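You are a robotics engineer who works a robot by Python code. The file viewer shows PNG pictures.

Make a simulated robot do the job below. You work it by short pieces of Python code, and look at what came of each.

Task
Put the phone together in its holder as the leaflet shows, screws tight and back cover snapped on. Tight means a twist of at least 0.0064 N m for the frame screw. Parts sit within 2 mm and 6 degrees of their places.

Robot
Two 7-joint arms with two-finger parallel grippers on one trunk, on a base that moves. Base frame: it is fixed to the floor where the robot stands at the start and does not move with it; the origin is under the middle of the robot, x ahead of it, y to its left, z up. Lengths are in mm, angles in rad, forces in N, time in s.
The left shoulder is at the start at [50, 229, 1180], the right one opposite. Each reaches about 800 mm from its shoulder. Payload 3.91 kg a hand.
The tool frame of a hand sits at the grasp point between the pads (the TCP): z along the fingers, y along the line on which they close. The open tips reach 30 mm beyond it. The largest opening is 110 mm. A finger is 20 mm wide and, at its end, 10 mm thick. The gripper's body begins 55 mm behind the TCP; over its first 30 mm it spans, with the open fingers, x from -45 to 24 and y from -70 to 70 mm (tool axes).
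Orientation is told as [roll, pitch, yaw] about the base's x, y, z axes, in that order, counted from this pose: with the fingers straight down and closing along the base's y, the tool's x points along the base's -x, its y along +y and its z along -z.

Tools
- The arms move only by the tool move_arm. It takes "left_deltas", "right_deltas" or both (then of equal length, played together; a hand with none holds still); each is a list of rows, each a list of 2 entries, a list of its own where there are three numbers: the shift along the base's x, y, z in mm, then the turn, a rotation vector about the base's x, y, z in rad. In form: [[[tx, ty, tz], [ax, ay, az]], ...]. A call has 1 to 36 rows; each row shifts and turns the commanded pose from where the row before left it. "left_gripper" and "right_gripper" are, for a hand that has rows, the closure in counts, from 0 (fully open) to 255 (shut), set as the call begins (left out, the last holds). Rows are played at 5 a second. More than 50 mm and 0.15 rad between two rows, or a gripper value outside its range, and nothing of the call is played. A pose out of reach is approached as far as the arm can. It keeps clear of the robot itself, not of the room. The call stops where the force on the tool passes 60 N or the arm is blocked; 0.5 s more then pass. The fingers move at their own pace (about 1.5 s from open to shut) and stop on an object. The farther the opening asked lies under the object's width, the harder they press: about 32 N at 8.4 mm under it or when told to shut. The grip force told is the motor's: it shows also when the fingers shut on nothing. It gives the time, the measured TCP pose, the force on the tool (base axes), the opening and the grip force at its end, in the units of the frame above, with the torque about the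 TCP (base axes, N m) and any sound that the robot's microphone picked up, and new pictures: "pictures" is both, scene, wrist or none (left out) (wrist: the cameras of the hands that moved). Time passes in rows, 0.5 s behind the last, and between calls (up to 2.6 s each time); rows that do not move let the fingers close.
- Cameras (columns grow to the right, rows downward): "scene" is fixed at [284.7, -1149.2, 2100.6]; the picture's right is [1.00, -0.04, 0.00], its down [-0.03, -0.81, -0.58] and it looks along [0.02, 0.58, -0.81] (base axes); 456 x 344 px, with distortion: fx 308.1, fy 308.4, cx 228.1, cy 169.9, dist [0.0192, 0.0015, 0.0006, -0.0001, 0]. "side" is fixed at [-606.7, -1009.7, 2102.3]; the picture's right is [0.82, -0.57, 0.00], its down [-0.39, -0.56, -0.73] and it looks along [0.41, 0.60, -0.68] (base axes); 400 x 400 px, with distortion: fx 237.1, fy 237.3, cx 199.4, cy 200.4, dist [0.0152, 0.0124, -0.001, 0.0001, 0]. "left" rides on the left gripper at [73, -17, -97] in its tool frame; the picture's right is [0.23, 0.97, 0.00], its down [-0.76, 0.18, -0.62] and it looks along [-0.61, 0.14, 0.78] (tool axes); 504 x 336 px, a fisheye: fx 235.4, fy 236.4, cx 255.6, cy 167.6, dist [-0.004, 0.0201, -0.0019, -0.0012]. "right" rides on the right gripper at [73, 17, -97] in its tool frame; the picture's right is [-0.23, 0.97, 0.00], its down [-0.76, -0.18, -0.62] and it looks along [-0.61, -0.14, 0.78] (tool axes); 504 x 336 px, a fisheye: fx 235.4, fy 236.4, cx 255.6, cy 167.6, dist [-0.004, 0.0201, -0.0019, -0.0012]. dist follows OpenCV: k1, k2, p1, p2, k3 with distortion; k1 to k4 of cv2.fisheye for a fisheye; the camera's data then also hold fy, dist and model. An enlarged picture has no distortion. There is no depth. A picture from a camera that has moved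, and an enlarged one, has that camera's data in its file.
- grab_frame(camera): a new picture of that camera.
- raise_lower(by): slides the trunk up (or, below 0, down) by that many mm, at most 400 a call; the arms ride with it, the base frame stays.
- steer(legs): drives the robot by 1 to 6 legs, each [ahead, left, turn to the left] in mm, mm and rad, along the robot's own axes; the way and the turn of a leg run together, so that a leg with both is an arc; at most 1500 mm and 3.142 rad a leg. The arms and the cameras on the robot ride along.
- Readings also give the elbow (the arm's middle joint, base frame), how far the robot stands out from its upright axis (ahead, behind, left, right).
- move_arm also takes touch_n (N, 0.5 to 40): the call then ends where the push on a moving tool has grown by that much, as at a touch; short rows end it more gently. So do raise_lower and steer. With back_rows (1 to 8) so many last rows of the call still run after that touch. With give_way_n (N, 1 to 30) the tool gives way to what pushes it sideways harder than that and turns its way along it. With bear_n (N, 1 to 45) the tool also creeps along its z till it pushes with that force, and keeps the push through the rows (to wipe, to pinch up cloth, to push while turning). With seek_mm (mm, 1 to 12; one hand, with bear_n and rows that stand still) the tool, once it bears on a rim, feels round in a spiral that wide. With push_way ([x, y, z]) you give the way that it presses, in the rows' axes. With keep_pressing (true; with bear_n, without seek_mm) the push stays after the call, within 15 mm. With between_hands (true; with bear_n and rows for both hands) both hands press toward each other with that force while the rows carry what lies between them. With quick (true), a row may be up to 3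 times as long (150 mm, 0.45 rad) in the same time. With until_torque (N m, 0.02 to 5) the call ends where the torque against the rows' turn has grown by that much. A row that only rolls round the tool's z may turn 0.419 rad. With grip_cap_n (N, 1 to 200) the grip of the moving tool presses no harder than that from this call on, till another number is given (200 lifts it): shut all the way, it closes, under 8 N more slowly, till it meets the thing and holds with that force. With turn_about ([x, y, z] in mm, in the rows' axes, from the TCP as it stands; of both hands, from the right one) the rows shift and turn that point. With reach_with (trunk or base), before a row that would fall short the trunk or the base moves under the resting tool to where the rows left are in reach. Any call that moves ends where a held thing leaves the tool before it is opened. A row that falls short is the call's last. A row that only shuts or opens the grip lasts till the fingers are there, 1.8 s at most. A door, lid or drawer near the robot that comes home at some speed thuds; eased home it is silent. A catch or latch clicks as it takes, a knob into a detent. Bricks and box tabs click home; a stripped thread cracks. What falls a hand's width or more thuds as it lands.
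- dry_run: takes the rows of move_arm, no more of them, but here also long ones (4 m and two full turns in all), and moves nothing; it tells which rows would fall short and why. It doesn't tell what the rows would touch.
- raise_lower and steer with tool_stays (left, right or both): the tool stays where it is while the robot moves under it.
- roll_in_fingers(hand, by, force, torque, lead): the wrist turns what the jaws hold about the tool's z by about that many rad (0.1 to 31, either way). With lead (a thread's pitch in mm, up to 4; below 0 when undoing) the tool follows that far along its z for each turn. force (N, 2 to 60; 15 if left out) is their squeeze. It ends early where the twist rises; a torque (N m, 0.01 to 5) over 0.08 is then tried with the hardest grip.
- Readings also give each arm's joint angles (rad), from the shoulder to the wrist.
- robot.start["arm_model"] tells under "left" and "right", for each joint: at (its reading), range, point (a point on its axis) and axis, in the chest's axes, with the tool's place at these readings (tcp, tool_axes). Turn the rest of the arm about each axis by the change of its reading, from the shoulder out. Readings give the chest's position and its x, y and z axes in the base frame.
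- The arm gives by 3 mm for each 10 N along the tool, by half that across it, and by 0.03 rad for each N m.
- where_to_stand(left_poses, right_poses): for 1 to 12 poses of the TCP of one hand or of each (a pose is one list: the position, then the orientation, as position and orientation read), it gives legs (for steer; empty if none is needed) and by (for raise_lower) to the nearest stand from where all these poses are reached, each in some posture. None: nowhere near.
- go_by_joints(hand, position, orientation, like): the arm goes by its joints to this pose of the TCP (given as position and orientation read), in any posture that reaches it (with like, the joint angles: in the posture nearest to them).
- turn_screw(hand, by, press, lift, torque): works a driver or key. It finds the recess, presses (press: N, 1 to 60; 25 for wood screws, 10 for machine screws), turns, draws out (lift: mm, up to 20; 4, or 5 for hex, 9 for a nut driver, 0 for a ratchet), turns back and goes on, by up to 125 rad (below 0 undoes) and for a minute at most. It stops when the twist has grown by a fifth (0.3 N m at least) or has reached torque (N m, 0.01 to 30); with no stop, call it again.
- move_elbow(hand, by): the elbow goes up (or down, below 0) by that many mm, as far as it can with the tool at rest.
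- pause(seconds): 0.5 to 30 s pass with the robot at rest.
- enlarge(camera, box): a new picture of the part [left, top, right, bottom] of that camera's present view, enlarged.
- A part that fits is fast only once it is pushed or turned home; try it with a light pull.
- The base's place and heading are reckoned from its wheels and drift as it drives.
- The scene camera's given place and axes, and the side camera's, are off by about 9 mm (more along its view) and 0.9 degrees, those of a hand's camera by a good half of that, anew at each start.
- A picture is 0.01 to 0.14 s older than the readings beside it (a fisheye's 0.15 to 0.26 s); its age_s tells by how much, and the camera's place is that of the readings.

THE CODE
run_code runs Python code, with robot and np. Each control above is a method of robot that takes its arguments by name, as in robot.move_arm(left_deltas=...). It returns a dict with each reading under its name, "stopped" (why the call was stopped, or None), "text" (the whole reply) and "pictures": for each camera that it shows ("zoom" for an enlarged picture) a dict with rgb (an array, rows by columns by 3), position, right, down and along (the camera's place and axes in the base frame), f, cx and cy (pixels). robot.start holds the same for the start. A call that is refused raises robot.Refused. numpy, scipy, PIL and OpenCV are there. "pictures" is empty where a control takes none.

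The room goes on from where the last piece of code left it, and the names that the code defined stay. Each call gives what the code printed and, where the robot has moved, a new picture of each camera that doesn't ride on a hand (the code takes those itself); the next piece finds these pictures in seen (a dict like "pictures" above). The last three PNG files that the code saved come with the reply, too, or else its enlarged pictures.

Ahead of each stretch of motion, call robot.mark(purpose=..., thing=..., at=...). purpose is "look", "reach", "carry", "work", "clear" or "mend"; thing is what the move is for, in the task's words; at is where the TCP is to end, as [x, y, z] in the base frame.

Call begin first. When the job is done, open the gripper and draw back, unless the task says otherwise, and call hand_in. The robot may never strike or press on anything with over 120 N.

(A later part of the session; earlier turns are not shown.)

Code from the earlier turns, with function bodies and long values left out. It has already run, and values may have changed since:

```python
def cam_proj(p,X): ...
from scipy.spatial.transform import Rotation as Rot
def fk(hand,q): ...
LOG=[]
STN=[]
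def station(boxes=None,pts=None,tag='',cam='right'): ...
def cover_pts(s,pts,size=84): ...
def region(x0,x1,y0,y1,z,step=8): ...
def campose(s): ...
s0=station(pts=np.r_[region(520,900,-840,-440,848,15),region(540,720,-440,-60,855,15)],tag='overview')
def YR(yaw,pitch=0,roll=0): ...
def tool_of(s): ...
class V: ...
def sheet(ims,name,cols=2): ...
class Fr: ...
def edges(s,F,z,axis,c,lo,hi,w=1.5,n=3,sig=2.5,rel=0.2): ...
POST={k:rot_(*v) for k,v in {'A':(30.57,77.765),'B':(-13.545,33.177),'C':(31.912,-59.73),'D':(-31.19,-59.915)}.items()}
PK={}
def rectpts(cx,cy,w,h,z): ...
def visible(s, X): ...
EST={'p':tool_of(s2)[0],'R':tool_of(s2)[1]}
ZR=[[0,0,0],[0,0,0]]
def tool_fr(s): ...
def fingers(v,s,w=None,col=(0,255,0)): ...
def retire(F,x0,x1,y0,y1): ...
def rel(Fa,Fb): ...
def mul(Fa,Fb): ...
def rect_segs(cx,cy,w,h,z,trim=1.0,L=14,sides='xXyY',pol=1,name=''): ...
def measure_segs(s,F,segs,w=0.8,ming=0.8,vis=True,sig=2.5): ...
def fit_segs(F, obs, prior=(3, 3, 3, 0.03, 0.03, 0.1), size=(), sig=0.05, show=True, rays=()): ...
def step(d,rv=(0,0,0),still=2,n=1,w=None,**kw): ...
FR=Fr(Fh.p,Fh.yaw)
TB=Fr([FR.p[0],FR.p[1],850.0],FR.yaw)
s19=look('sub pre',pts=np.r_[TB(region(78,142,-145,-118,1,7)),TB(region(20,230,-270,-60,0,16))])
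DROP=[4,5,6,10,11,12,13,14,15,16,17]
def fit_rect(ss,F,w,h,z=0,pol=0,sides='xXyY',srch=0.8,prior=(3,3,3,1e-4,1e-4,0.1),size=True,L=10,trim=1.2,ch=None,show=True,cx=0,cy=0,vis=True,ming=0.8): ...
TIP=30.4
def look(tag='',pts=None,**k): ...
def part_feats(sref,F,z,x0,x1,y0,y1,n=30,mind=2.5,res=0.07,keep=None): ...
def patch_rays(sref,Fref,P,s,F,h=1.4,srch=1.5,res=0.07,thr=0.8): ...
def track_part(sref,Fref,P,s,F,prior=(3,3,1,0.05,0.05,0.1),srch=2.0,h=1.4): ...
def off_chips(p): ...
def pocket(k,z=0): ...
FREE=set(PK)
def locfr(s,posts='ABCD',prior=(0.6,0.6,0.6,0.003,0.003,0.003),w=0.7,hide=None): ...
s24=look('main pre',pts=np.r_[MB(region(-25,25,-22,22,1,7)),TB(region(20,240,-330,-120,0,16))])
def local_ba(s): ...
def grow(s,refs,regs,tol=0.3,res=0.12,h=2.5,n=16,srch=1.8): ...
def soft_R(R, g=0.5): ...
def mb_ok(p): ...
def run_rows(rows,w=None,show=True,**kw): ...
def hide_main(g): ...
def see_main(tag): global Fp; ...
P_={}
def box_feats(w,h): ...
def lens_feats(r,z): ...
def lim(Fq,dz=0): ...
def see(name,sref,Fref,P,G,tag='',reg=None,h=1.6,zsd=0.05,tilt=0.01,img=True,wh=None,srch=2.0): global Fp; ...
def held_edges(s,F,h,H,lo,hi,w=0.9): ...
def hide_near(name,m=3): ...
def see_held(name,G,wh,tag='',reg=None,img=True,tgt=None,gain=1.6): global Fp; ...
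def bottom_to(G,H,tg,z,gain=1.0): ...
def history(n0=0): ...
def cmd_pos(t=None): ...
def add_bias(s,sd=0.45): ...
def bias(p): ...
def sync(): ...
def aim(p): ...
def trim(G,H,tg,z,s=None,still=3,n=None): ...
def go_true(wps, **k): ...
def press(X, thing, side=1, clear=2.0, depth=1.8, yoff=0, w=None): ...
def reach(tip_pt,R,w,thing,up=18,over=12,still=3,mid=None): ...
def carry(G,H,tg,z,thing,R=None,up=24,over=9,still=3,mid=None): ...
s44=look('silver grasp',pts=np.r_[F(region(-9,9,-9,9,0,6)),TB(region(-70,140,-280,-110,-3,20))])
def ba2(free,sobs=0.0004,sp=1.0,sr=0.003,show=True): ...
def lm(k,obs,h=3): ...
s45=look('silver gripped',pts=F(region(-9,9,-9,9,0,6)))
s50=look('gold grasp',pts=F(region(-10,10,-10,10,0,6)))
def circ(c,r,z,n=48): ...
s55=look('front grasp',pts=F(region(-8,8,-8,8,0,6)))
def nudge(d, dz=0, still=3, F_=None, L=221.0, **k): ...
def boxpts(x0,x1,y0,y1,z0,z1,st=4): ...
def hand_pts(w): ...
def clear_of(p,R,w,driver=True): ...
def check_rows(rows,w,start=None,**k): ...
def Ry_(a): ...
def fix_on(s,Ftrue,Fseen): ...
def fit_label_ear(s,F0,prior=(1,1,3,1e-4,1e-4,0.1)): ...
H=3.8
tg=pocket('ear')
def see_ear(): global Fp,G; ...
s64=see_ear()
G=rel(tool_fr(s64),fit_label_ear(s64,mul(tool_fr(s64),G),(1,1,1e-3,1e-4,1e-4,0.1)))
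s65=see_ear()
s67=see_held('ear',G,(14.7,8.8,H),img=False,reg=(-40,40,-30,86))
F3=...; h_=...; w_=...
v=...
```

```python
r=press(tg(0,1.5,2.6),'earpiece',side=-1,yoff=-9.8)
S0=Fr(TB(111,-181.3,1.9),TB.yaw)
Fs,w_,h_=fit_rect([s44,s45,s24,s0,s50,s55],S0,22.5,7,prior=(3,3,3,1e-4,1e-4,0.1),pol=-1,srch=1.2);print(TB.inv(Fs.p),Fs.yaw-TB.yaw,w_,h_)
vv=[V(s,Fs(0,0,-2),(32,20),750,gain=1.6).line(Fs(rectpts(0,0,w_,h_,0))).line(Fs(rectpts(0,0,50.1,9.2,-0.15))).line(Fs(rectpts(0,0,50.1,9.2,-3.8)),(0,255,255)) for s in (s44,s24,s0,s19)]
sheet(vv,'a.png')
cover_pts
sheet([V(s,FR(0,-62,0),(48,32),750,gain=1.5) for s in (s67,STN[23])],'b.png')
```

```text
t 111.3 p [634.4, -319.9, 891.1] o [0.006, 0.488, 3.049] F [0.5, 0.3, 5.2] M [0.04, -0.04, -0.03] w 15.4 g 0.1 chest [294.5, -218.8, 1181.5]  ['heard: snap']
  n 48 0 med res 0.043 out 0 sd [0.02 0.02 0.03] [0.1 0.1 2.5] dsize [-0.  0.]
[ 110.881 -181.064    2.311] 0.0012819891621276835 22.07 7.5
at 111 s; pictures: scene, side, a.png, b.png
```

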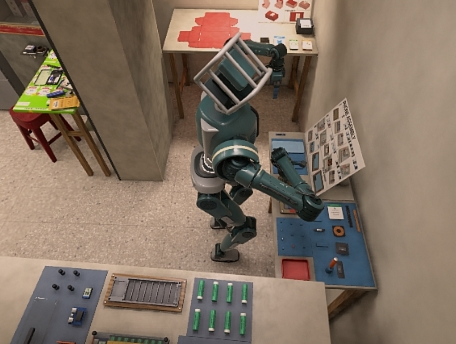

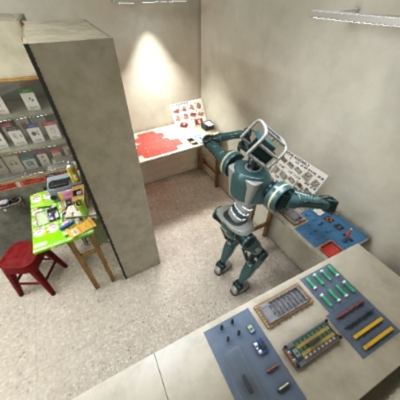

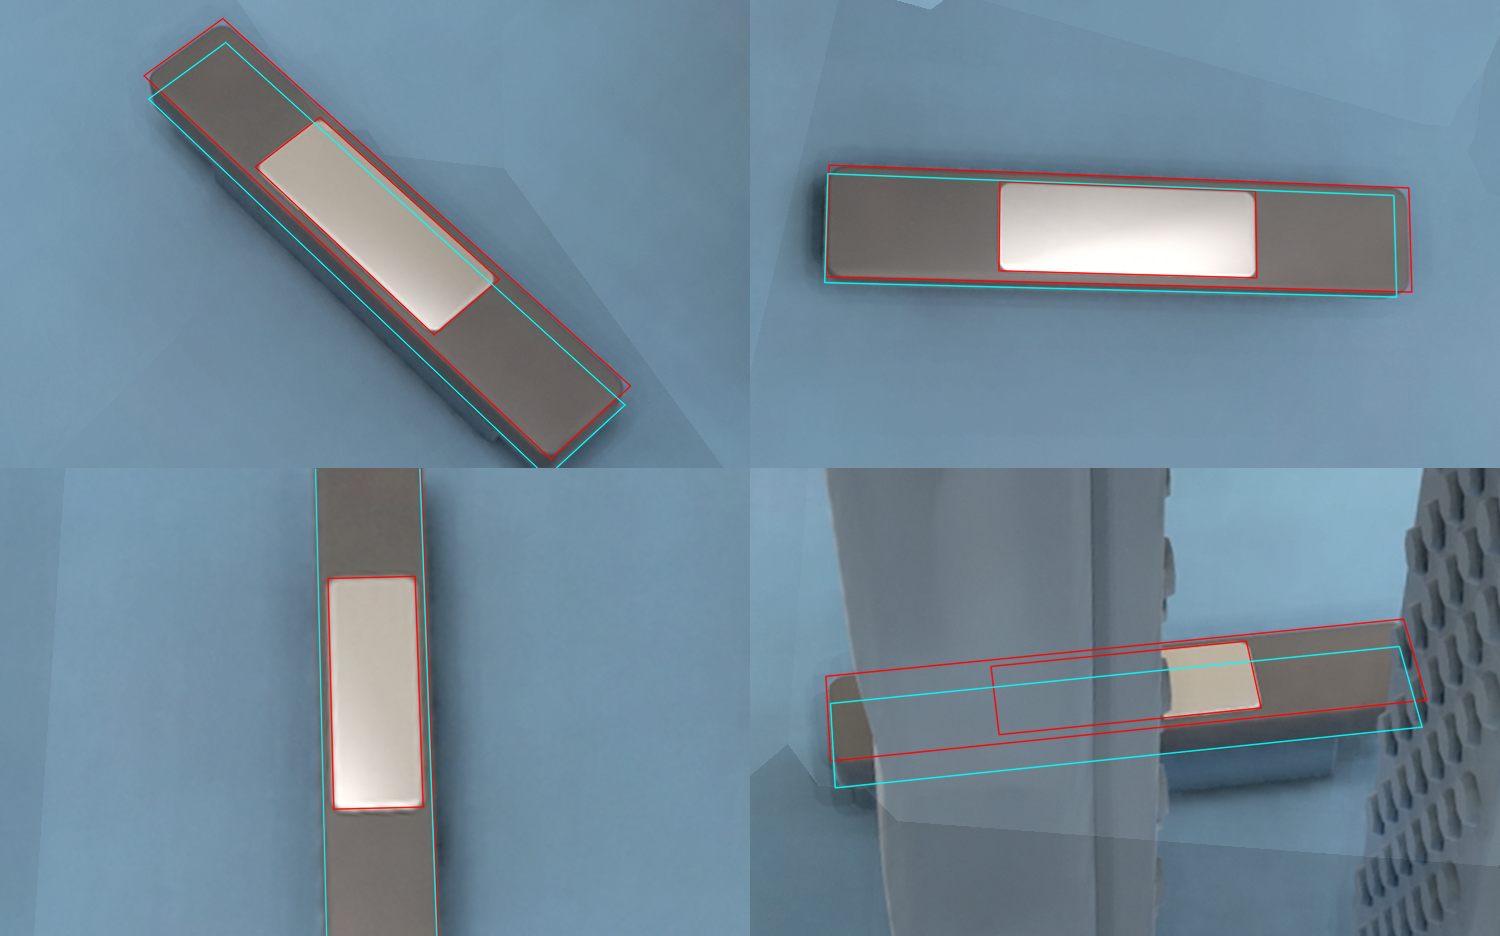

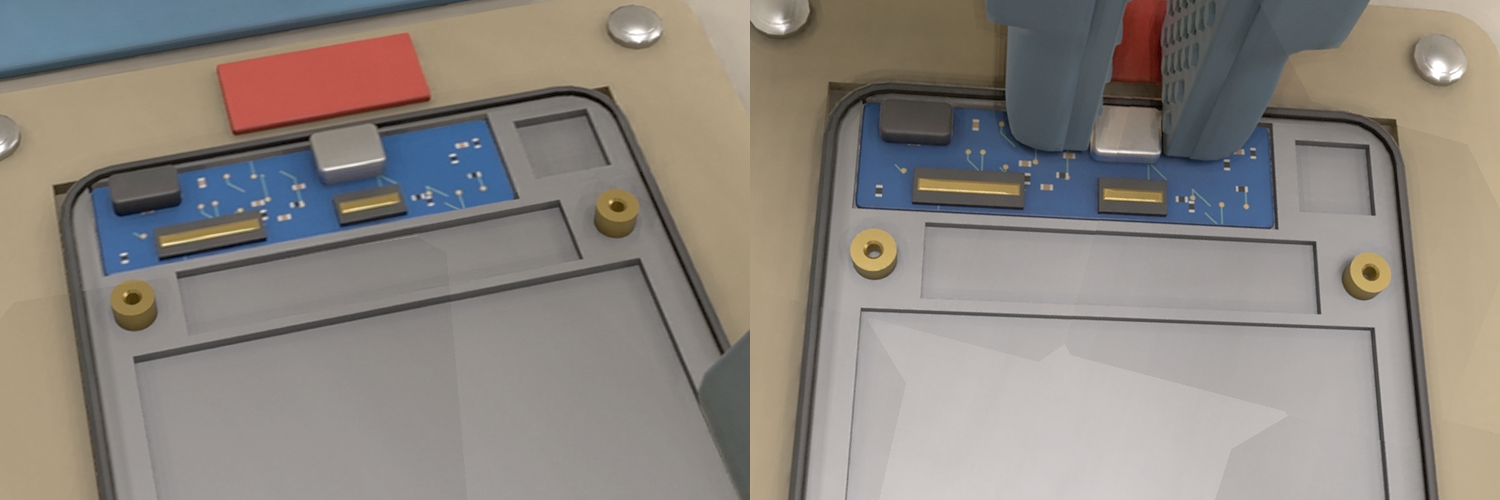

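```python
FREE.discard('ear');sync()
F=Fr(Fs.p,TB.yaw+0.001);P_['spk']=(F,50.1,9.2);RP=YR(TB.yaw+np.pi)
r=reach(F(-15,0,-2.1),RP,16,'loudspeaker')
s68=look('spk grasp',pts=F(region(-26,28,-8,8,0,6)))
T_=tool_fr(s68);print('tips',F.inv(T_(0,0,TIP)).round(2),'R err',(Rot.from_matrix(T_.R@RP.T).as_rotvec()*1e3).round(1))
v=V(s68,F(2,0,-1),30,1000,gain=1.6).line(F(rectpts(0,0,22.07,7.5,0))).line(F(rectpts(0,0,50.1,9.2,-0.15))).line(F(rectpts(0,0,50.1,9.2,-3.8)),(0,255,255));fingers(v,s68)
sheet([v],'a.png')
```

```text
t 114.2 p [698.2, -572.2, 881.7] o [0.001, -0.002, 3.062] F [0.3, 0.0, 0.4] M [0.02, 0.0, 0.0] w 15.5 g 0.0 chest [294.2, -219.1, 1181.3]  
st 68 lm 6/24 inl 4 med 2.19 e [ 2.24 -0.17 -1.61  2.11 -2.61  7.47] sd [0.17 0.1  0.27 3.28 2.77 1.24] 
   tool [ 697.58 -572.66  880.69] [-0.     0.003  3.07 ]
   vs expected [-0.66 -0.71 -0.23 -0.25 -3.27 14.08]
tips [-15.49  -0.77  -2.33] R err [-0.2 -3.3 14.1]
at 114 s; pictures: scene, side, a.png
```

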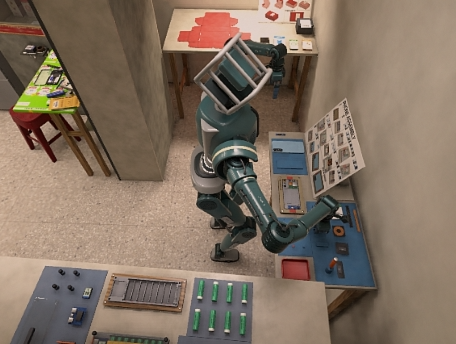

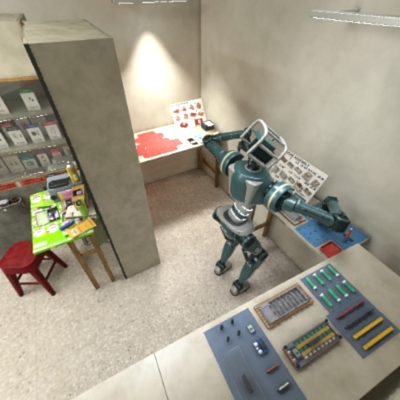

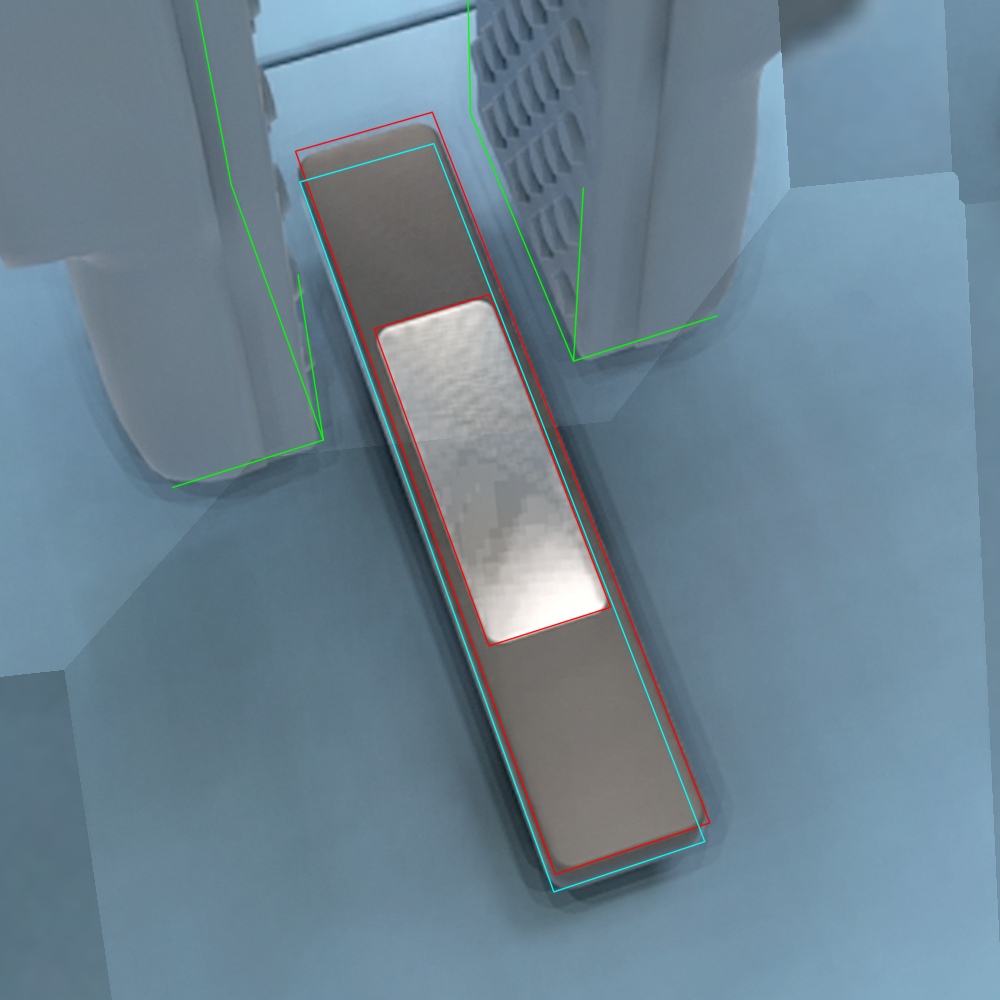

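```python
(DROP.add(68) if isinstance(DROP,set) else DROP.append(68))
F2,_,_=fit_rect([s68],F,22.07,7.5,prior=(3,3,3,1e-4,1e-4,0.1),pol=-1,vis=False,size=False,L=4);print(rel(F,F2));fix_on(s68,F,F2);add_bias(s68)
print('tips',F.inv(tool_fr(s68)(0,0,TIP)).round(2))
retire(F,-27,27,-7,7)
r=run_rows([ZR]*2,w=7.2)
s69=station(tag='spk gripped',pts=F(region(-26,28,-8,8,0,6)));(DROP.add(69) if isinstance(DROP,set) else DROP.append(69))
C,R=campose(s68);s69['Cb']=C.copy();s69['Rb']=R.copy();T_=tool_fr(s69)
def spk_segs():
    return rect_segs(0,0,22.07,7.5,0,trim=1.2,L=4,sides='XY',pol=-1,name='r')+[dict(ax=1,sg=-1,c=-3.75,lo=lo,hi=lo+3,z=0,pol=-1,name='r',side='y') for lo in(0,3,6)]+[dict(ax=0,sg=-1,c=-11.035,lo=lo,hi=lo+1.5,z=0,pol=-1,name='r',side='x') for lo in(-0.5,1.0)]
def fit_spk(s,F0,prior=(1,1,1,1e-4,1e-4,0.1)):
    for w_ in(0.9,0.3): F0,_=fit_segs(F0,measure_segs(s,F0,spk_segs(),w_,vis=False),prior,sig=0.03,show=w_<0.5)
    return F0
Fp=fit_spk(s69,Fr(F(0,-0.6,0),F.yaw+0.01));G=rel(T_,Fp);print(rel(F,Fp),G.p,Rot.from_matrix(G.R).as_euler('xyz'))
v=V(s69,F(2,0,-1),30,1000,gain=1.6).line(Fp(rectpts(0,0,22.07,7.5,0))).line(Fp(rectpts(0,0,50.1,9.2,-0.15))).line(Fp(rectpts(0,0,50.1,9.2,-3.8)),(0,255,255))
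sheet([v],'a.png');print(edges(s69,Fp,-0.15,0,25.05,-3,3),edges(s69,Fp,-3.8,0,25.05,-3,3),edges(s68,F,-0.15,0,-25.05,-3,3),edges(s68,F,-0.15,0,25.05,-3,3))
```

```text
n 14 0 med res 0.017 out 0 sd [0.13 0.05 0.29] [0.1 0.1 2.9] dsize []
Fr([-0.07  0.   -0.39], yaw 0.0066, up [-0. -0.])
tips [-15.43  -0.67  -1.94]
t 115.0 p [698.2, -572.3, 881.7] o [0.001, -0.002, 3.062] F [0.0, 0.3, 0.1] M [-0.02, -0.01, -0.01] w 9.1 g 6.2 chest [294.1, -219.1, 1181.3]  
  n 12 0 med res 0.026 out 0 sd [0.09 0.03 0.19] [0.1 0.1 2.5] dsize []
Fr([-0.66 -0.32 -1.16], yaw 0.0060, up [-0. -0.]) [14.774 -0.251 29.665] [ 3.142 -0.003  0.   ]
[(25.0, -5.1), (26.13, 1.4), (26.36, -3.7)] [(24.05, -5.0), (25.44, -4.2), (26.2, 2.4)] [(-24.78, -4.9)] [(24.9, -5.1), (25.9, 1.8), (26.14, -4.7)]
at 115 s; pictures: scene, side, a.png
```

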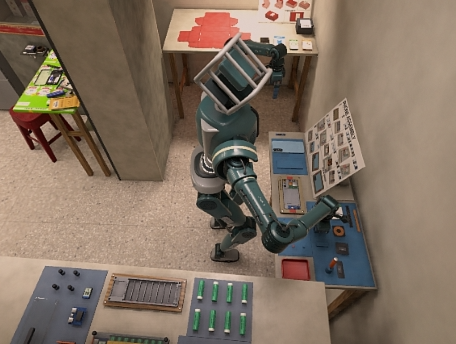

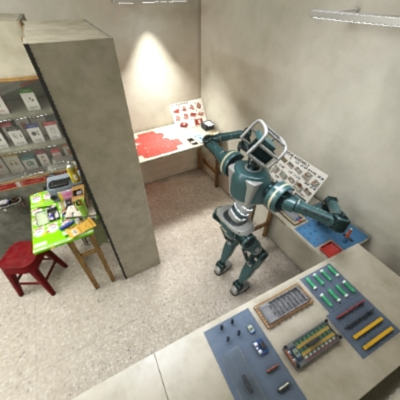

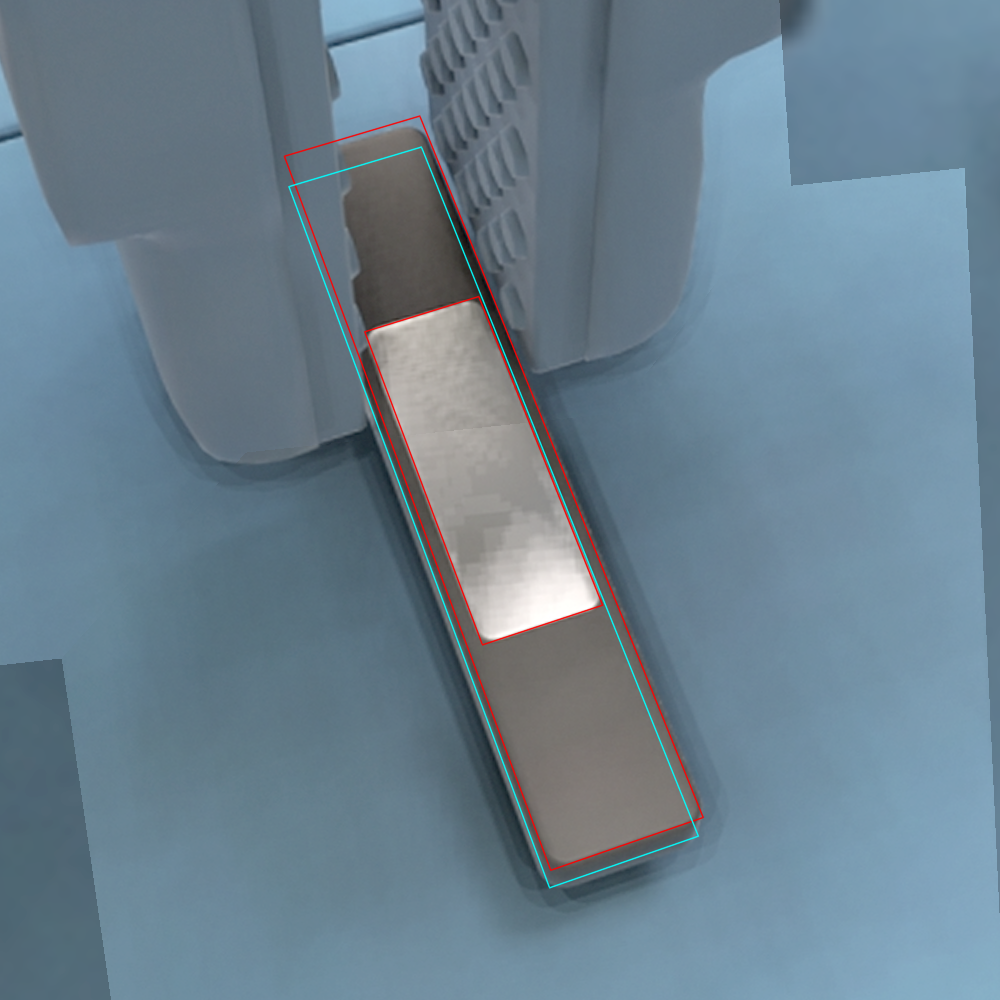

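```python
Fp=fit_spk(s69,Fr(F(0,-0.55,0),F.yaw+0.006),(1,1,1e-3,1e-4,1e-4,0.1));G=rel(T_,Fp);print(G.p);H=4.0
sync();tg=pocket('spk')
r=carry(G,H,tg,2.3,'loudspeaker')
def see_spk():
    s=see_held('spk',G,(50.1,9.2,H),img=False,reg=(-40,42,-88,10));T_=tool_fr(s)
    F3=fit_spk(s,mul(T_,G),(1,1,1e-3,1e-4,1e-4,0.1));print('label',rel(tg,F3),'G',rel(T_,F3).p.round(2),edges(s,F3,-0.15,0,25.05,-3,3),edges(s,F3,-H,0,25.05,-3,3))
    v=V(s,tg(5,0,1),33,1000,gain=1.6).line(FR(rectpts(*PK['spk'],0)),(0,255,0)).line(F3(rectpts(0,0,50.1,9.2,-H)),(0,255,255)).line(F3(rectpts(0,0,22.07,7.5,0))).line(FR(circ(POST['C'],2.77,3.5)))
    sheet([v],'b.png');return s
s70=see_spk();add_bias(s70)
```

```text
n 12 0 med res 0.020 out 2 sd [0.02 0.01 0.  ] [0.1 0.1 2.1] dsize []
[15.207 -0.06  28.508]
t 117.7 p [599.1, -439.7, 893.4] o [0.005, 0.002, 3.053] F [0.2, 0.2, 0.3] M [0.01, 0.02, 0.02] w 9.1 g 6.7 chest [293.5, -219.6, 1175.7]  
st 70 lm 23/42 inl 20 med 0.66 e [ 0.79 -0.01 -0.21  0.42  2.15  0.81] sd [0.09 0.08 0.1  0.81 1.71 0.59] 
   tool [ 599.09 -440.78  890.89] [0.001 0.001 3.055]
   vs expected [ 1.08  0.05 -0.42 -0.62  2.88 -3.38]
  n 10 2 med res 0.018 out 0 sd [0.03 0.05 0.09] [1.  0.9 0.5] dsize []
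  frame fix Fr([-0.05 -0.06  0.02], yaw -0.0000, up [ 0.    -0.001])
PART vs place Fr([1.05 0.14 5.88], yaw 0.0017, up [0.003 0.002]) bottom [1.04 0.13 1.88] tips [-14.16   0.09   3.98]
  n 12 0 med res 0.008 out 2 sd [0.02 0.01 0.  ] [0.1 0.1 2.1] dsize []
label Fr([1.03 0.14 5.88], yaw 0.0043, up [0.003 0.002]) G [15.19 -0.06 28.51] [(24.91, -3.9), (26.46, 3.6)] [(23.89, -3.9), (25.54, 4.1), (25.73, 4.1)]
at 118 s; pictures: scene, side, t.png, b.png
```

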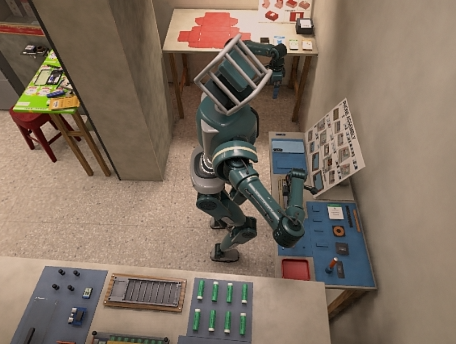

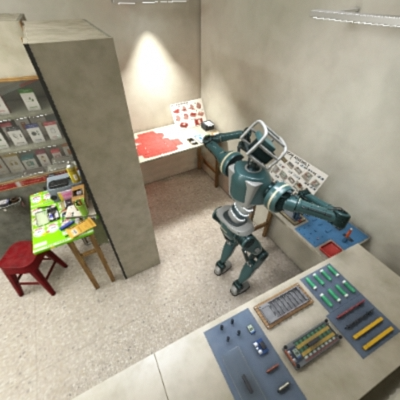

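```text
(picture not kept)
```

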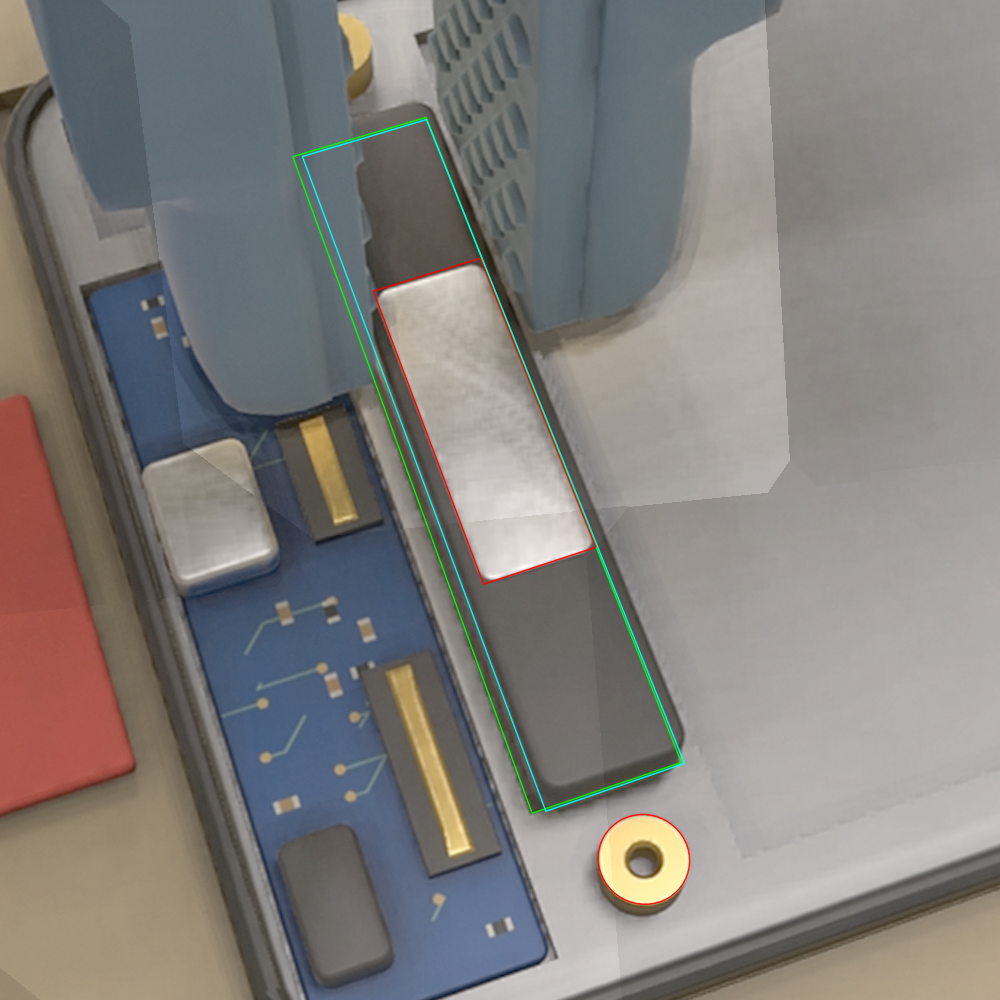

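```python
r=step([-1.02,0.0,-2.0],still=3)
s71=see_spk();add_bias(s71)
```

```text
t 118.6 p [598.3, -438.9, 890.2] o [0.005, 0.002, 3.053] F [-0.7, -1.0, 1.4] M [-0.01, 0.02, 0.01] w 9.1 g 6.2 chest [293.5, -219.6, 1175.7]  
st 71 lm 23/42 inl 20 med 0.59 e [ 0.47 -1.01 -1.07  1.71  1.51  3.19] sd [0.08 0.08 0.09 0.81 1.56 0.58] 
   tool [ 598.17 -440.    889.2 ] [0.003 0.001 3.055]
   vs expected [ 0.05  0.68  0.28 -0.73  0.15 -0.06]
  n 9 3 med res 0.016 out 0 sd [0.03 0.05 0.09] [1.  0.9 0.4] dsize []
  frame fix Fr([0.03 0.03 0.03], yaw 0.0005, up [0.001 0.   ])
PART vs place Fr([-0.04  0.68  4.12], yaw 0.0012, up [0.002 0.003]) bottom [-0.05  0.67  0.12] tips [-15.24   0.64   2.21]
  n 12 0 med res 0.007 out 2 sd [0.03 0.01 0.  ] [0.1 0.1 2.1] dsize []
label Fr([-0.    0.7   4.12], yaw 0.0046, up [0.002 0.003]) G [15.25 -0.08 28.51] [(24.89, -4.2), (26.46, 15.2)] [(23.88, -4.1), (25.52, 15.2)]
at 119 s; pictures: scene, side, t.png, b.png
```

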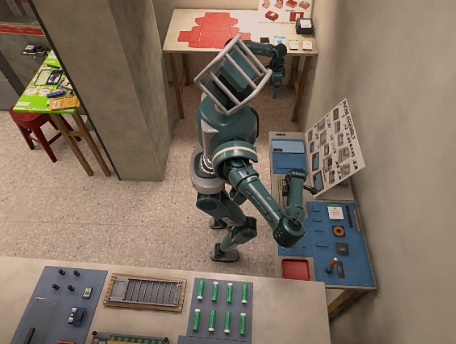

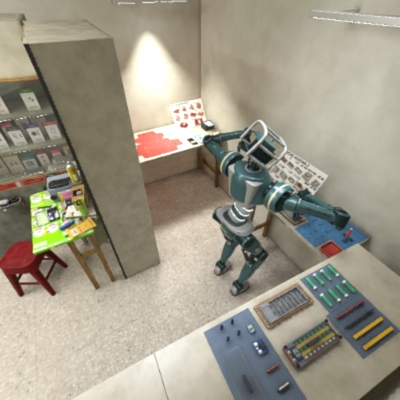

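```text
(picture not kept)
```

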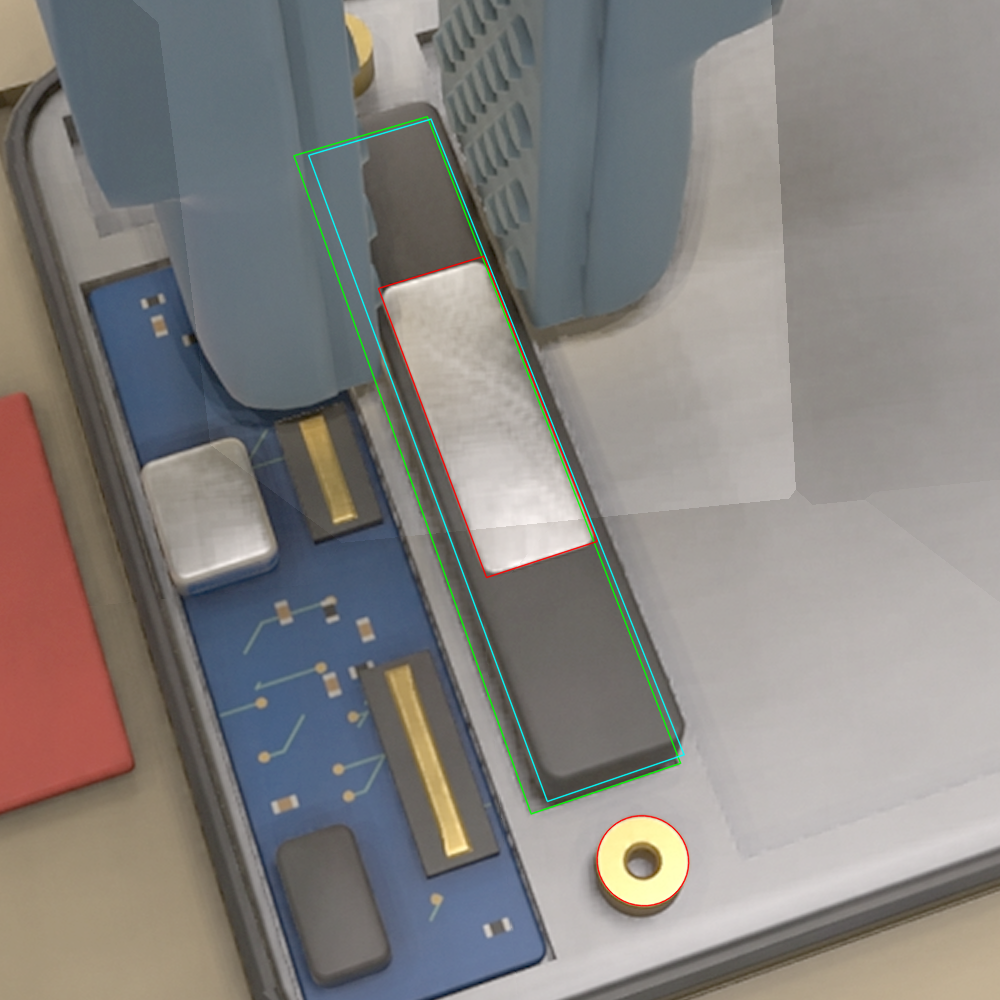

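```python
r=step([0,-0.95,0],still=3)
s72=see_spk();add_bias(s72)
```

```text
t 119.5 p [598.0, -440.3, 890.5] o [0.005, 0.002, 3.053] F [1.0, 0.7, 0.5] M [0.03, 0.01, -0.02] w 9.1 g 6.2 chest [293.6, -219.5, 1175.7]  
st 72 lm 23/42 inl 20 med 0.55 e [ 1.45 -0.33 -0.5   0.48  3.08  2.67] sd [0.08 0.08 0.09 0.77 1.5  0.57] 
   tool [ 597.24 -440.78  889.28] [0.001 0.001 3.055]
   vs expected [-0.85  0.19  0.12  1.16  0.24  1.24]
  n 13 3 med res 0.028 out 0 sd [0.03 0.05 0.08] [1.  0.9 0.4] dsize []
  frame fix Fr([-0.03  0.02 -0.12], yaw -0.0002, up [-0.    -0.002])
PART vs place Fr([-0.79 -0.12  4.45], yaw 0.0026, up [0.002 0.003]) bottom [-0.8  -0.13  0.45] tips [-16.    -0.18   2.55]
  n 12 0 med res 0.014 out 1 sd [0.02 0.01 0.  ] [0.1 0.1 2.1] dsize []
label Fr([-0.74 -0.11  4.45], yaw 0.0063, up [0.002 0.003]) G [15.25 -0.07 28.51] [(24.84, -3.7), (26.42, 3.7)] [(23.82, -3.6), (25.46, 3.9), (25.65, 3.7)]
at 120 s; pictures: scene, side, t.png, b.png
```

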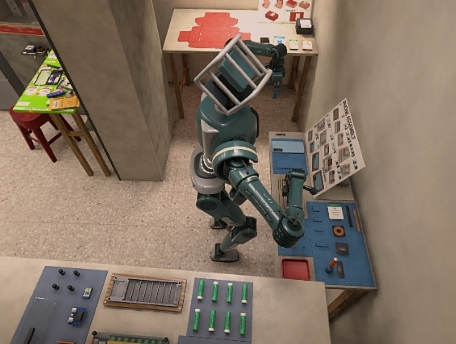

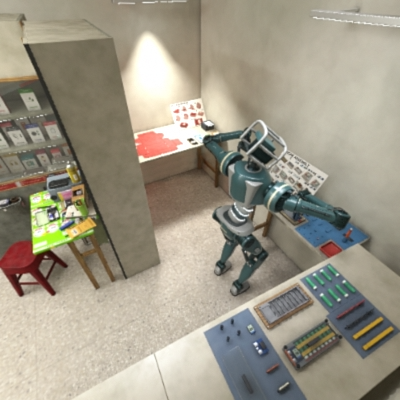

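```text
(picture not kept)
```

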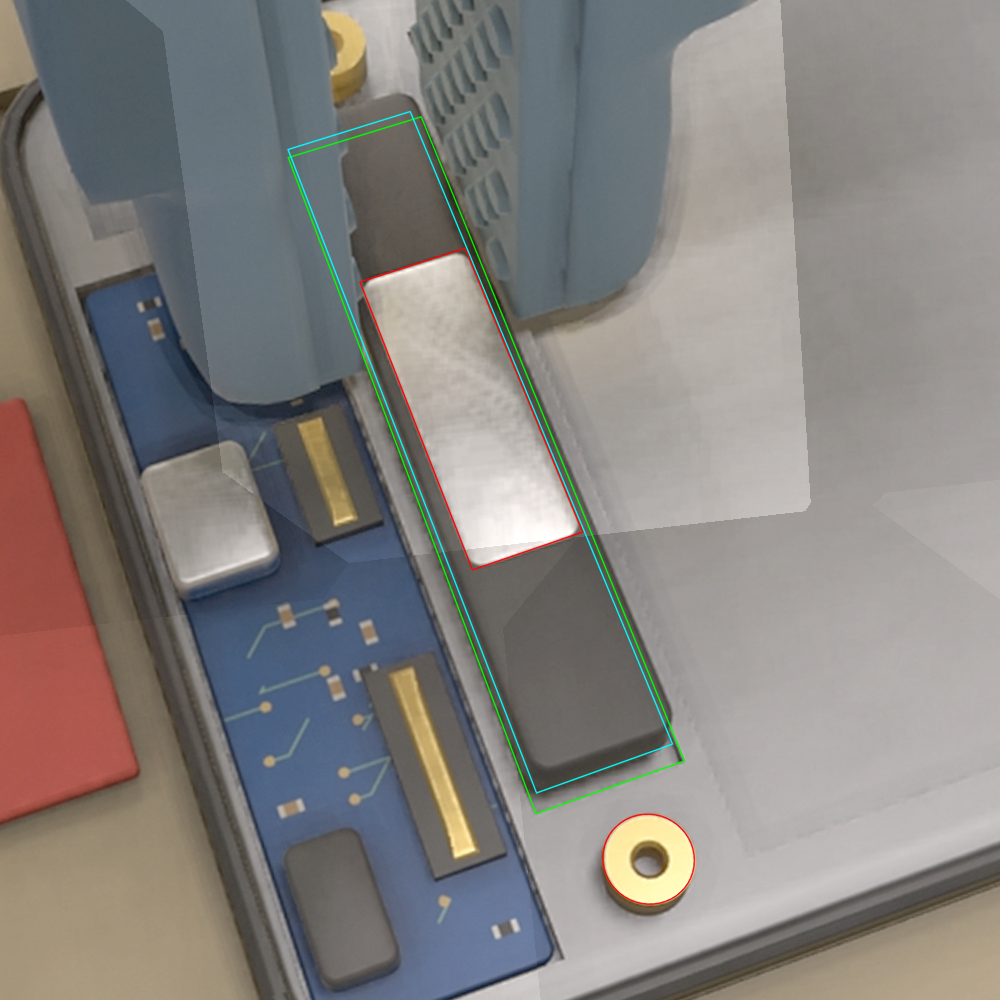

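```python
DL=np.radians(0.1)
def Lof(s): return [l for l in LOG if l['time_s']==s['full']['t']][-1]
def qof(s): return np.round(np.array(Lof(s)['right_joint angles'])/DL)
for a,b in((39,40),(40,41),(41,42),(42,43),(44,45),(46,47),(47,48),(48,49),(50,51),(52,53),(53,54),(55,56),(57,58),(58,59),(59,60),(60,61),(64,65),(65,66),(66,67),(70,71),(71,72)):
    A,B=STN[a],STN[b];pa=fk('right',qof(A)*DL)[0];pb=fk('right',qof(B)*DL)[0]
    print(a,b,'dq',(qof(B)-qof(A)).astype(int),'fk',(pb-pa).round(2),'read',(np.array(Lof(B)['right_position'])-Lof(A)['right_position']).round(1),'true',(tool_of(B)[0]-tool_of(A)[0]).round(2),'cmd',(cmd_pos(B['full']['t'])-cmd_pos(A['full']['t'])).round(2))
```

```text
39 40 dq [-2 -5  1 -5  0  0  0] fk [ 1.3   2.11 -1.06] read [ 0.9  1.2 -1.4] true [ 1.45  1.8  -0.93] cmd [ 0.9   2.39 -1.52]
40 41 dq [-1  0 -2  1 -3 -1  2] fk [-0.82 -0.24 -1.15] read [-0.1  1.3 -1.9] true [-1.22  0.12 -1.09] cmd [-0.18  0.13 -1.08]
41 42 dq [ -1   5   3  -3   7  -5 -10] fk [ 0.87 -0.06  0.39] read [-0.9 -1.1 -0.4] true [ 1.33 -0.16  0.01] cmd [0.5  0.25 0.  ]
42 43 dq [ 0  0 -1  0  0  0  0] fk [-0.33 -0.38 -0.43] read [ 0.  -0.1  0. ] true [-0.01 -0.14  0.05] cmd [0. 0. 0.]
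44 45 dq [ 0  0  1 -1  0  0 -1] fk [ 0.8  -0.5   0.38] read [-0.2 -0.8  0.2] true [ 0.85 -0.15  0.4 ] cmd [0. 0. 0.]
46 47 dq [-3 -1 -1 -1 -3 -1  0] fk [-0.52  0.41 -1.87] read [-0.7 -0.3 -1.8] true [ 0.03  0.07 -1.98] cmd [-0.1  -0.22 -2.11]
47 48 dq [ 1 -6  0 -5  7  6  0] fk [ 0.09  0.17 -0.1 ] read [-0.2  0.3 -0.1] true [-0.28  0.29 -0.2 ] cmd [0. 0. 0.]
48 49 dq [0 0 0 0 0 0 0] fk [0. 0. 0.] read [0. 0. 0.] true [-0.03  0.04  0.08] cmd [0. 0. 0.]
50 51 dq [ 0 -1  0 -3  1  0 -1] fk [ 1.05 -0.78 -0.31] read [2.3 0.4 0.2] true [ 0.98 -0.07  0.12] cmd [0.7 0.  0. ]
52 53 dq [-2 -1 -3  0 -8 -1  3] fk [ 0.4  -0.09 -2.19] read [ 1.3  0.8 -1.3] true [ 0.62 -0.02 -2.11] cmd [ 0.   0.  -2.1]
53 54 dq [0 0 0 0 0 0 0] fk [0. 0. 0.] read [0. 0. 0.] true [ 0.03 -0.06 -0.1 ] cmd [0. 0. 0.]
55 56 dq [2 3 2 3 2 3 0] fk [-0.58 -0.13  2.11] read [ 0.  -0.3  0. ] true [-0.72  0.07  1.75] cmd [0.   0.   1.05]
57 58 dq [ 0 -5 -1 -1 -1  4  4] fk [-0.52  0.7  -0.52] read [-0.4 -2.1 -0.7] true [-1.03  0.76 -1.04] cmd [-1.   0.  -1.1]
58 59 dq [ 0 -4 -1  0  1  5  4] fk [-1.49 -0.07 -0.41] read [-2.3  1.4 -0.5] true [-1.    0.47  0.07] cmd [-0.01 -0.6   0.  ]
59 60 dq [ 1  2  0 -1  1 -1 -3] fk [ 1.26 -0.8   0.36] read [ 0.8 -1.5 -0.3] true [ 1.04 -1.08  0.02] cmd [ 0.45 -0.8   0.  ]
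60 61 dq [-1  0  0  0  0  0  0] fk [-0.51  0.   -0.49] read [ 0.  -0.1  0. ] true [ 0.04 -0.08 -0.1 ] cmd [0. 0. 0.]
64 65 dq [-3 -1 -3  0 -6  0  2] fk [-0.98  0.26 -2.01] read [-1.5 -1.2 -3.6] true [-1.12 -0.07 -2.33] cmd [-0.8  -0.45 -2.2 ]
65 66 dq [ 0 -3 -3  1 -5  7  2] fk [-0.17 -0.64  0.09] read [-0.3 -0.4  0. ] true [-0.34 -0.4  -0.02] cmd [0. 0. 0.]
66 67 dq [0 0 0 0 0 0 0] fk [0. 0. 0.] read [-0.1  0.1  0.4] true [-0.05  0.13  0.46] cmd [0. 0. 0.]
70 71 dq [-3 -2 -2  1 -4  0  4] fk [-1.67  0.52 -1.97] read [-0.8  0.8 -3.2] true [-1.06  0.66 -1.77] cmd [-1.02  0.   -2.  ]
71 72 dq [ 0  4  0  2 -1 -1 -1] fk [-0.57 -1.05  0.29] read [-0.3 -1.4  0.3] true [-0.8  -0.74  0.34] cmd [ 0.   -0.95  0.  ]
at 120 s; pictures: none, as the robot has not moved
```

```python
r=step([0.7,0,-0.3],still=3)
s73=see_spk();add_bias(s73)
```

```text
t 120.4 p [598.5, -439.3, 890.3] o [0.005, 0.002, 3.053] F [0.0, 1.4, 0.4] M [0.06, 0.01, -0.02] w 9.1 g 5.9 chest [293.5, -219.6, 1175.7]  
st 73 lm 23/42 inl 20 med 0.43 e [1.53 1.4  0.22 2.67 3.39 0.5 ] sd [0.08 0.07 0.09 0.77 1.5  0.56] 
   tool [ 598.11 -441.04  889.23] [0.001 0.001 3.054]
   vs expected [ 0.12 -0.28  0.04  1.59 -0.24 -1.33]
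  n 13 3 med res 0.032 out 0 sd [0.03 0.05 0.09] [1.  1.  0.4] dsize []
  frame fix Fr([-0.06 -0.   -0.06], yaw -0.0002, up [-0.    -0.002])
PART vs place Fr([ 0.12 -0.29  4.35], yaw 0.0014, up [0.002 0.003]) bottom [ 0.11 -0.3   0.35] tips [-15.09  -0.33   2.44]
  n 12 0 med res 0.012 out 2 sd [0.03 0.01 0.  ] [0.1 0.1 2.1] dsize []
label Fr([ 0.17 -0.26  4.35], yaw 0.0053, up [0.002 0.003]) G [15.26 -0.09 28.51] [(24.85, -3.7), (26.38, 12.1)] [(23.84, -3.7), (25.42, 12.7)]
at 120 s; pictures: scene, side, t.png, b.png
```

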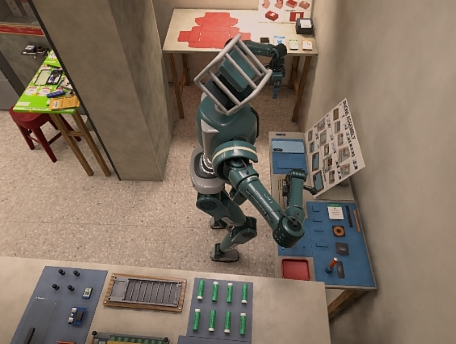

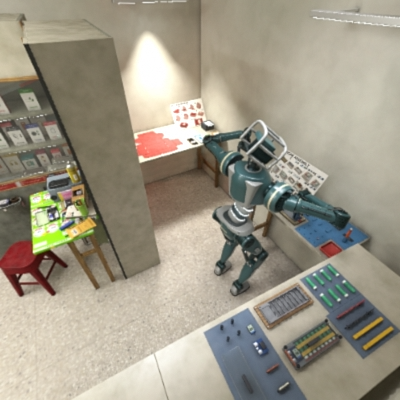

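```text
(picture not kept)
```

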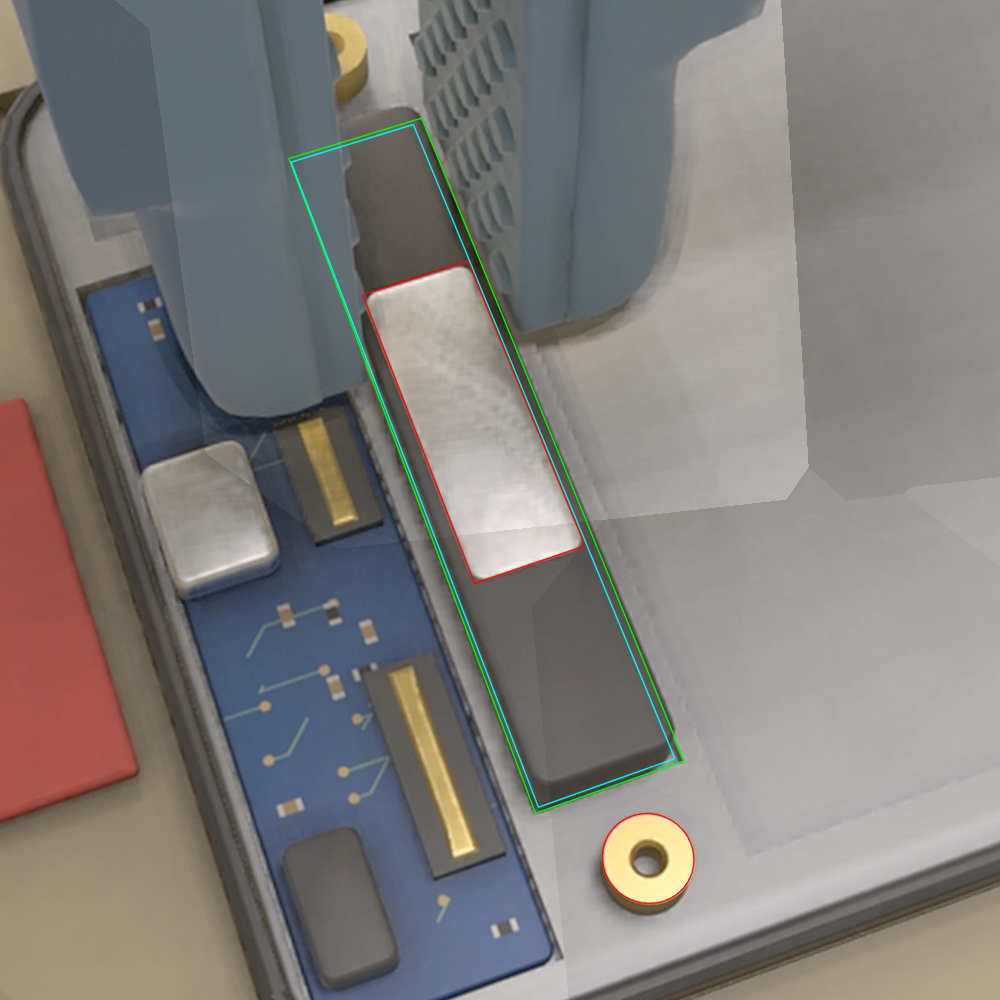

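```python
robot.mark(purpose='clear',thing='loudspeaker',at=EST['p'].round(1).tolist())
r=run_rows([ZR]*2,w=15)
s74=see_held('spk',G,(50.1,9.2,H),img=False,reg=(-40,42,-88,10))
F3=fit_spk(s74,Fr(tg(0.1,-0.1,H-1.2),tg.yaw),(1,1,1e-3,1e-4,1e-4,0.1));print(rel(tg,F3),edges(s74,F3,-0.15,0,25.05,-3,3),edges(s74,F3,-0.15,0,-25.05,-3,3))
v=V(s74,tg(3,0,1),30,1000,gain=1.6).line(FR(rectpts(*PK['spk'],0)),(0,255,0)).line(F3(rectpts(0,0,22.07,7.5,0)))
sheet([v],'b.png')
```

```text
t 121.2 p [598.6, -439.3, 890.3] o [0.005, 0.002, 3.053] F [-0.7, 0.1, -0.5] M [-0.03, 0.0, 0.01] w 15.0 g 0.0 chest [293.5, -219.6, 1175.7]  
st 74 lm 24/42 inl 21 med 0.50 e [ 1.57  1.28  0.16  3.58  3.67 -0.14] sd [0.07 0.07 0.07 0.64 1.33 0.46] 
   tool [ 598.15 -441.06  889.17] [0.001 0.001 3.054]
   vs expected [-0.03 -0.07 -0.22  2.5  -0.02 -0.63]
  n 13 3 med res 0.034 out 0 sd [0.03 0.05 0.09] [1.  1.  0.4] dsize []
  frame fix Fr([-0.06 -0.09 -0.07], yaw -0.0008, up [-0.    -0.002])
PART vs place Fr([ 0.2 -0.2  4.3], yaw 0.0016, up [0.003 0.002]) bottom [ 0.19 -0.21  0.3 ] tips [-15.01  -0.25   2.4 ]
  n 12 0 med res 0.024 out 0 sd [0.02 0.01 0.  ] [0.1 0.1 2.3] dsize []
Fr([-0.09 -0.12  2.8 ], yaw 0.0059, up [0. 0.]) [(24.92, -4.4), (26.14, 11.1)] [(-26.4, 1.1), (-25.32, -1.1), (-24.86, -1.1)]
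at 121 s; pictures: scene, side, t.png, b.png
```

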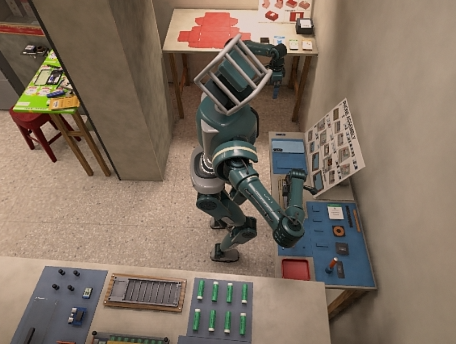

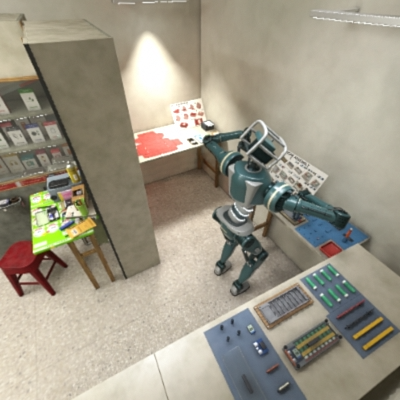

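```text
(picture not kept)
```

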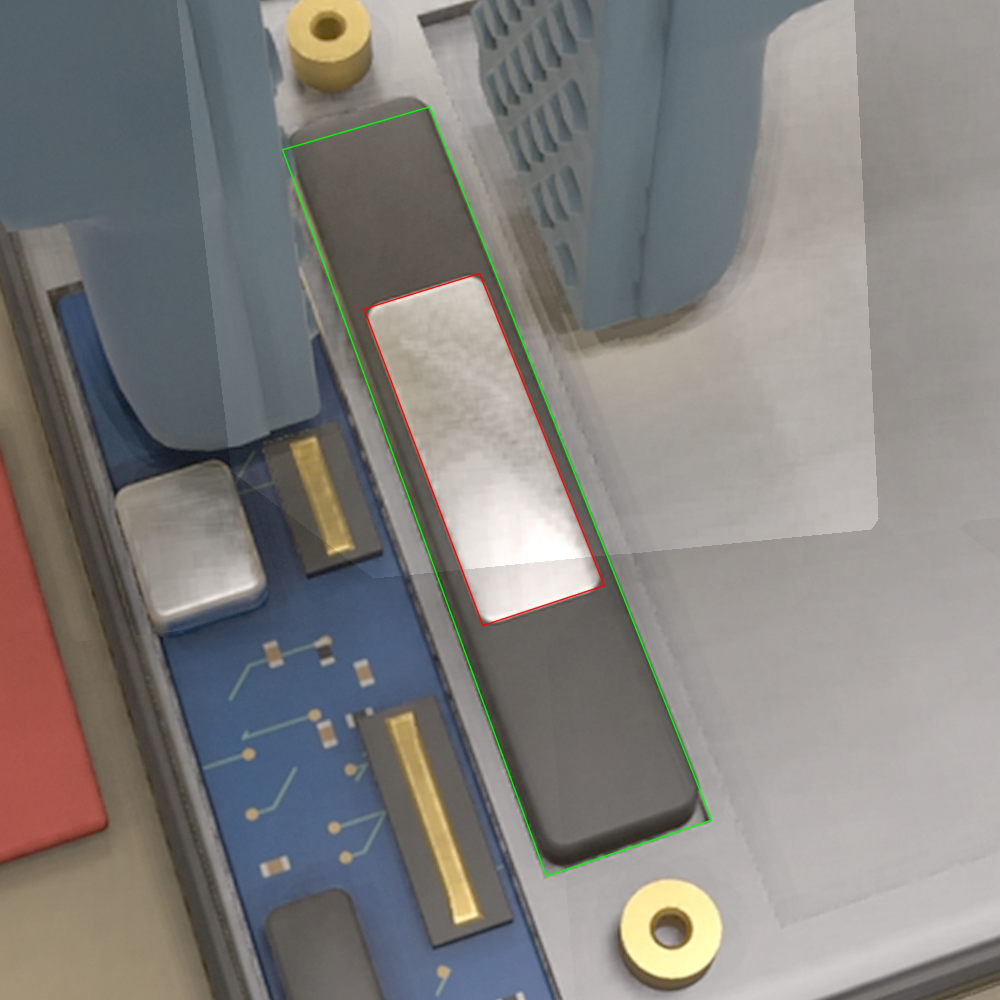

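```python
r=press(tg(-2,0,2.8),'loudspeaker',side=1)
M0=Fr(TB(-10,-261.5,0.8),TB.yaw)
ss=[s for s in STN if s['cam']=='right' and s['id'] not in DROP and visible(s,M0.p) and np.linalg.norm(campose(s)[0]-M0.p)<400 and any((lambda w:(w>20).all() and (w<480).all())(cam_proj(t,M0.p)) for t in s['tiles'])];print([s['id'] for s in ss])
sheet([V(s,M0(0,0,-1),9,375,gain=1.5).line(M0(circ((0,0),4.9,0))) for s in ss[:8]],'a.png',4)
```

```text
t 122.3 p [614.1, -430.1, 890.3] o [0.005, 0.002, 3.053] F [-0.3, -1.0, 2.2] M [-0.04, 0.02, -0.01] w 15.1 g 0.6 chest [293.5, -219.4, 1175.7]  ['heard: snap']
[0, 36, 70, 71, 72, 73, 74]
at 122 s; pictures: scene, side, a.png
```

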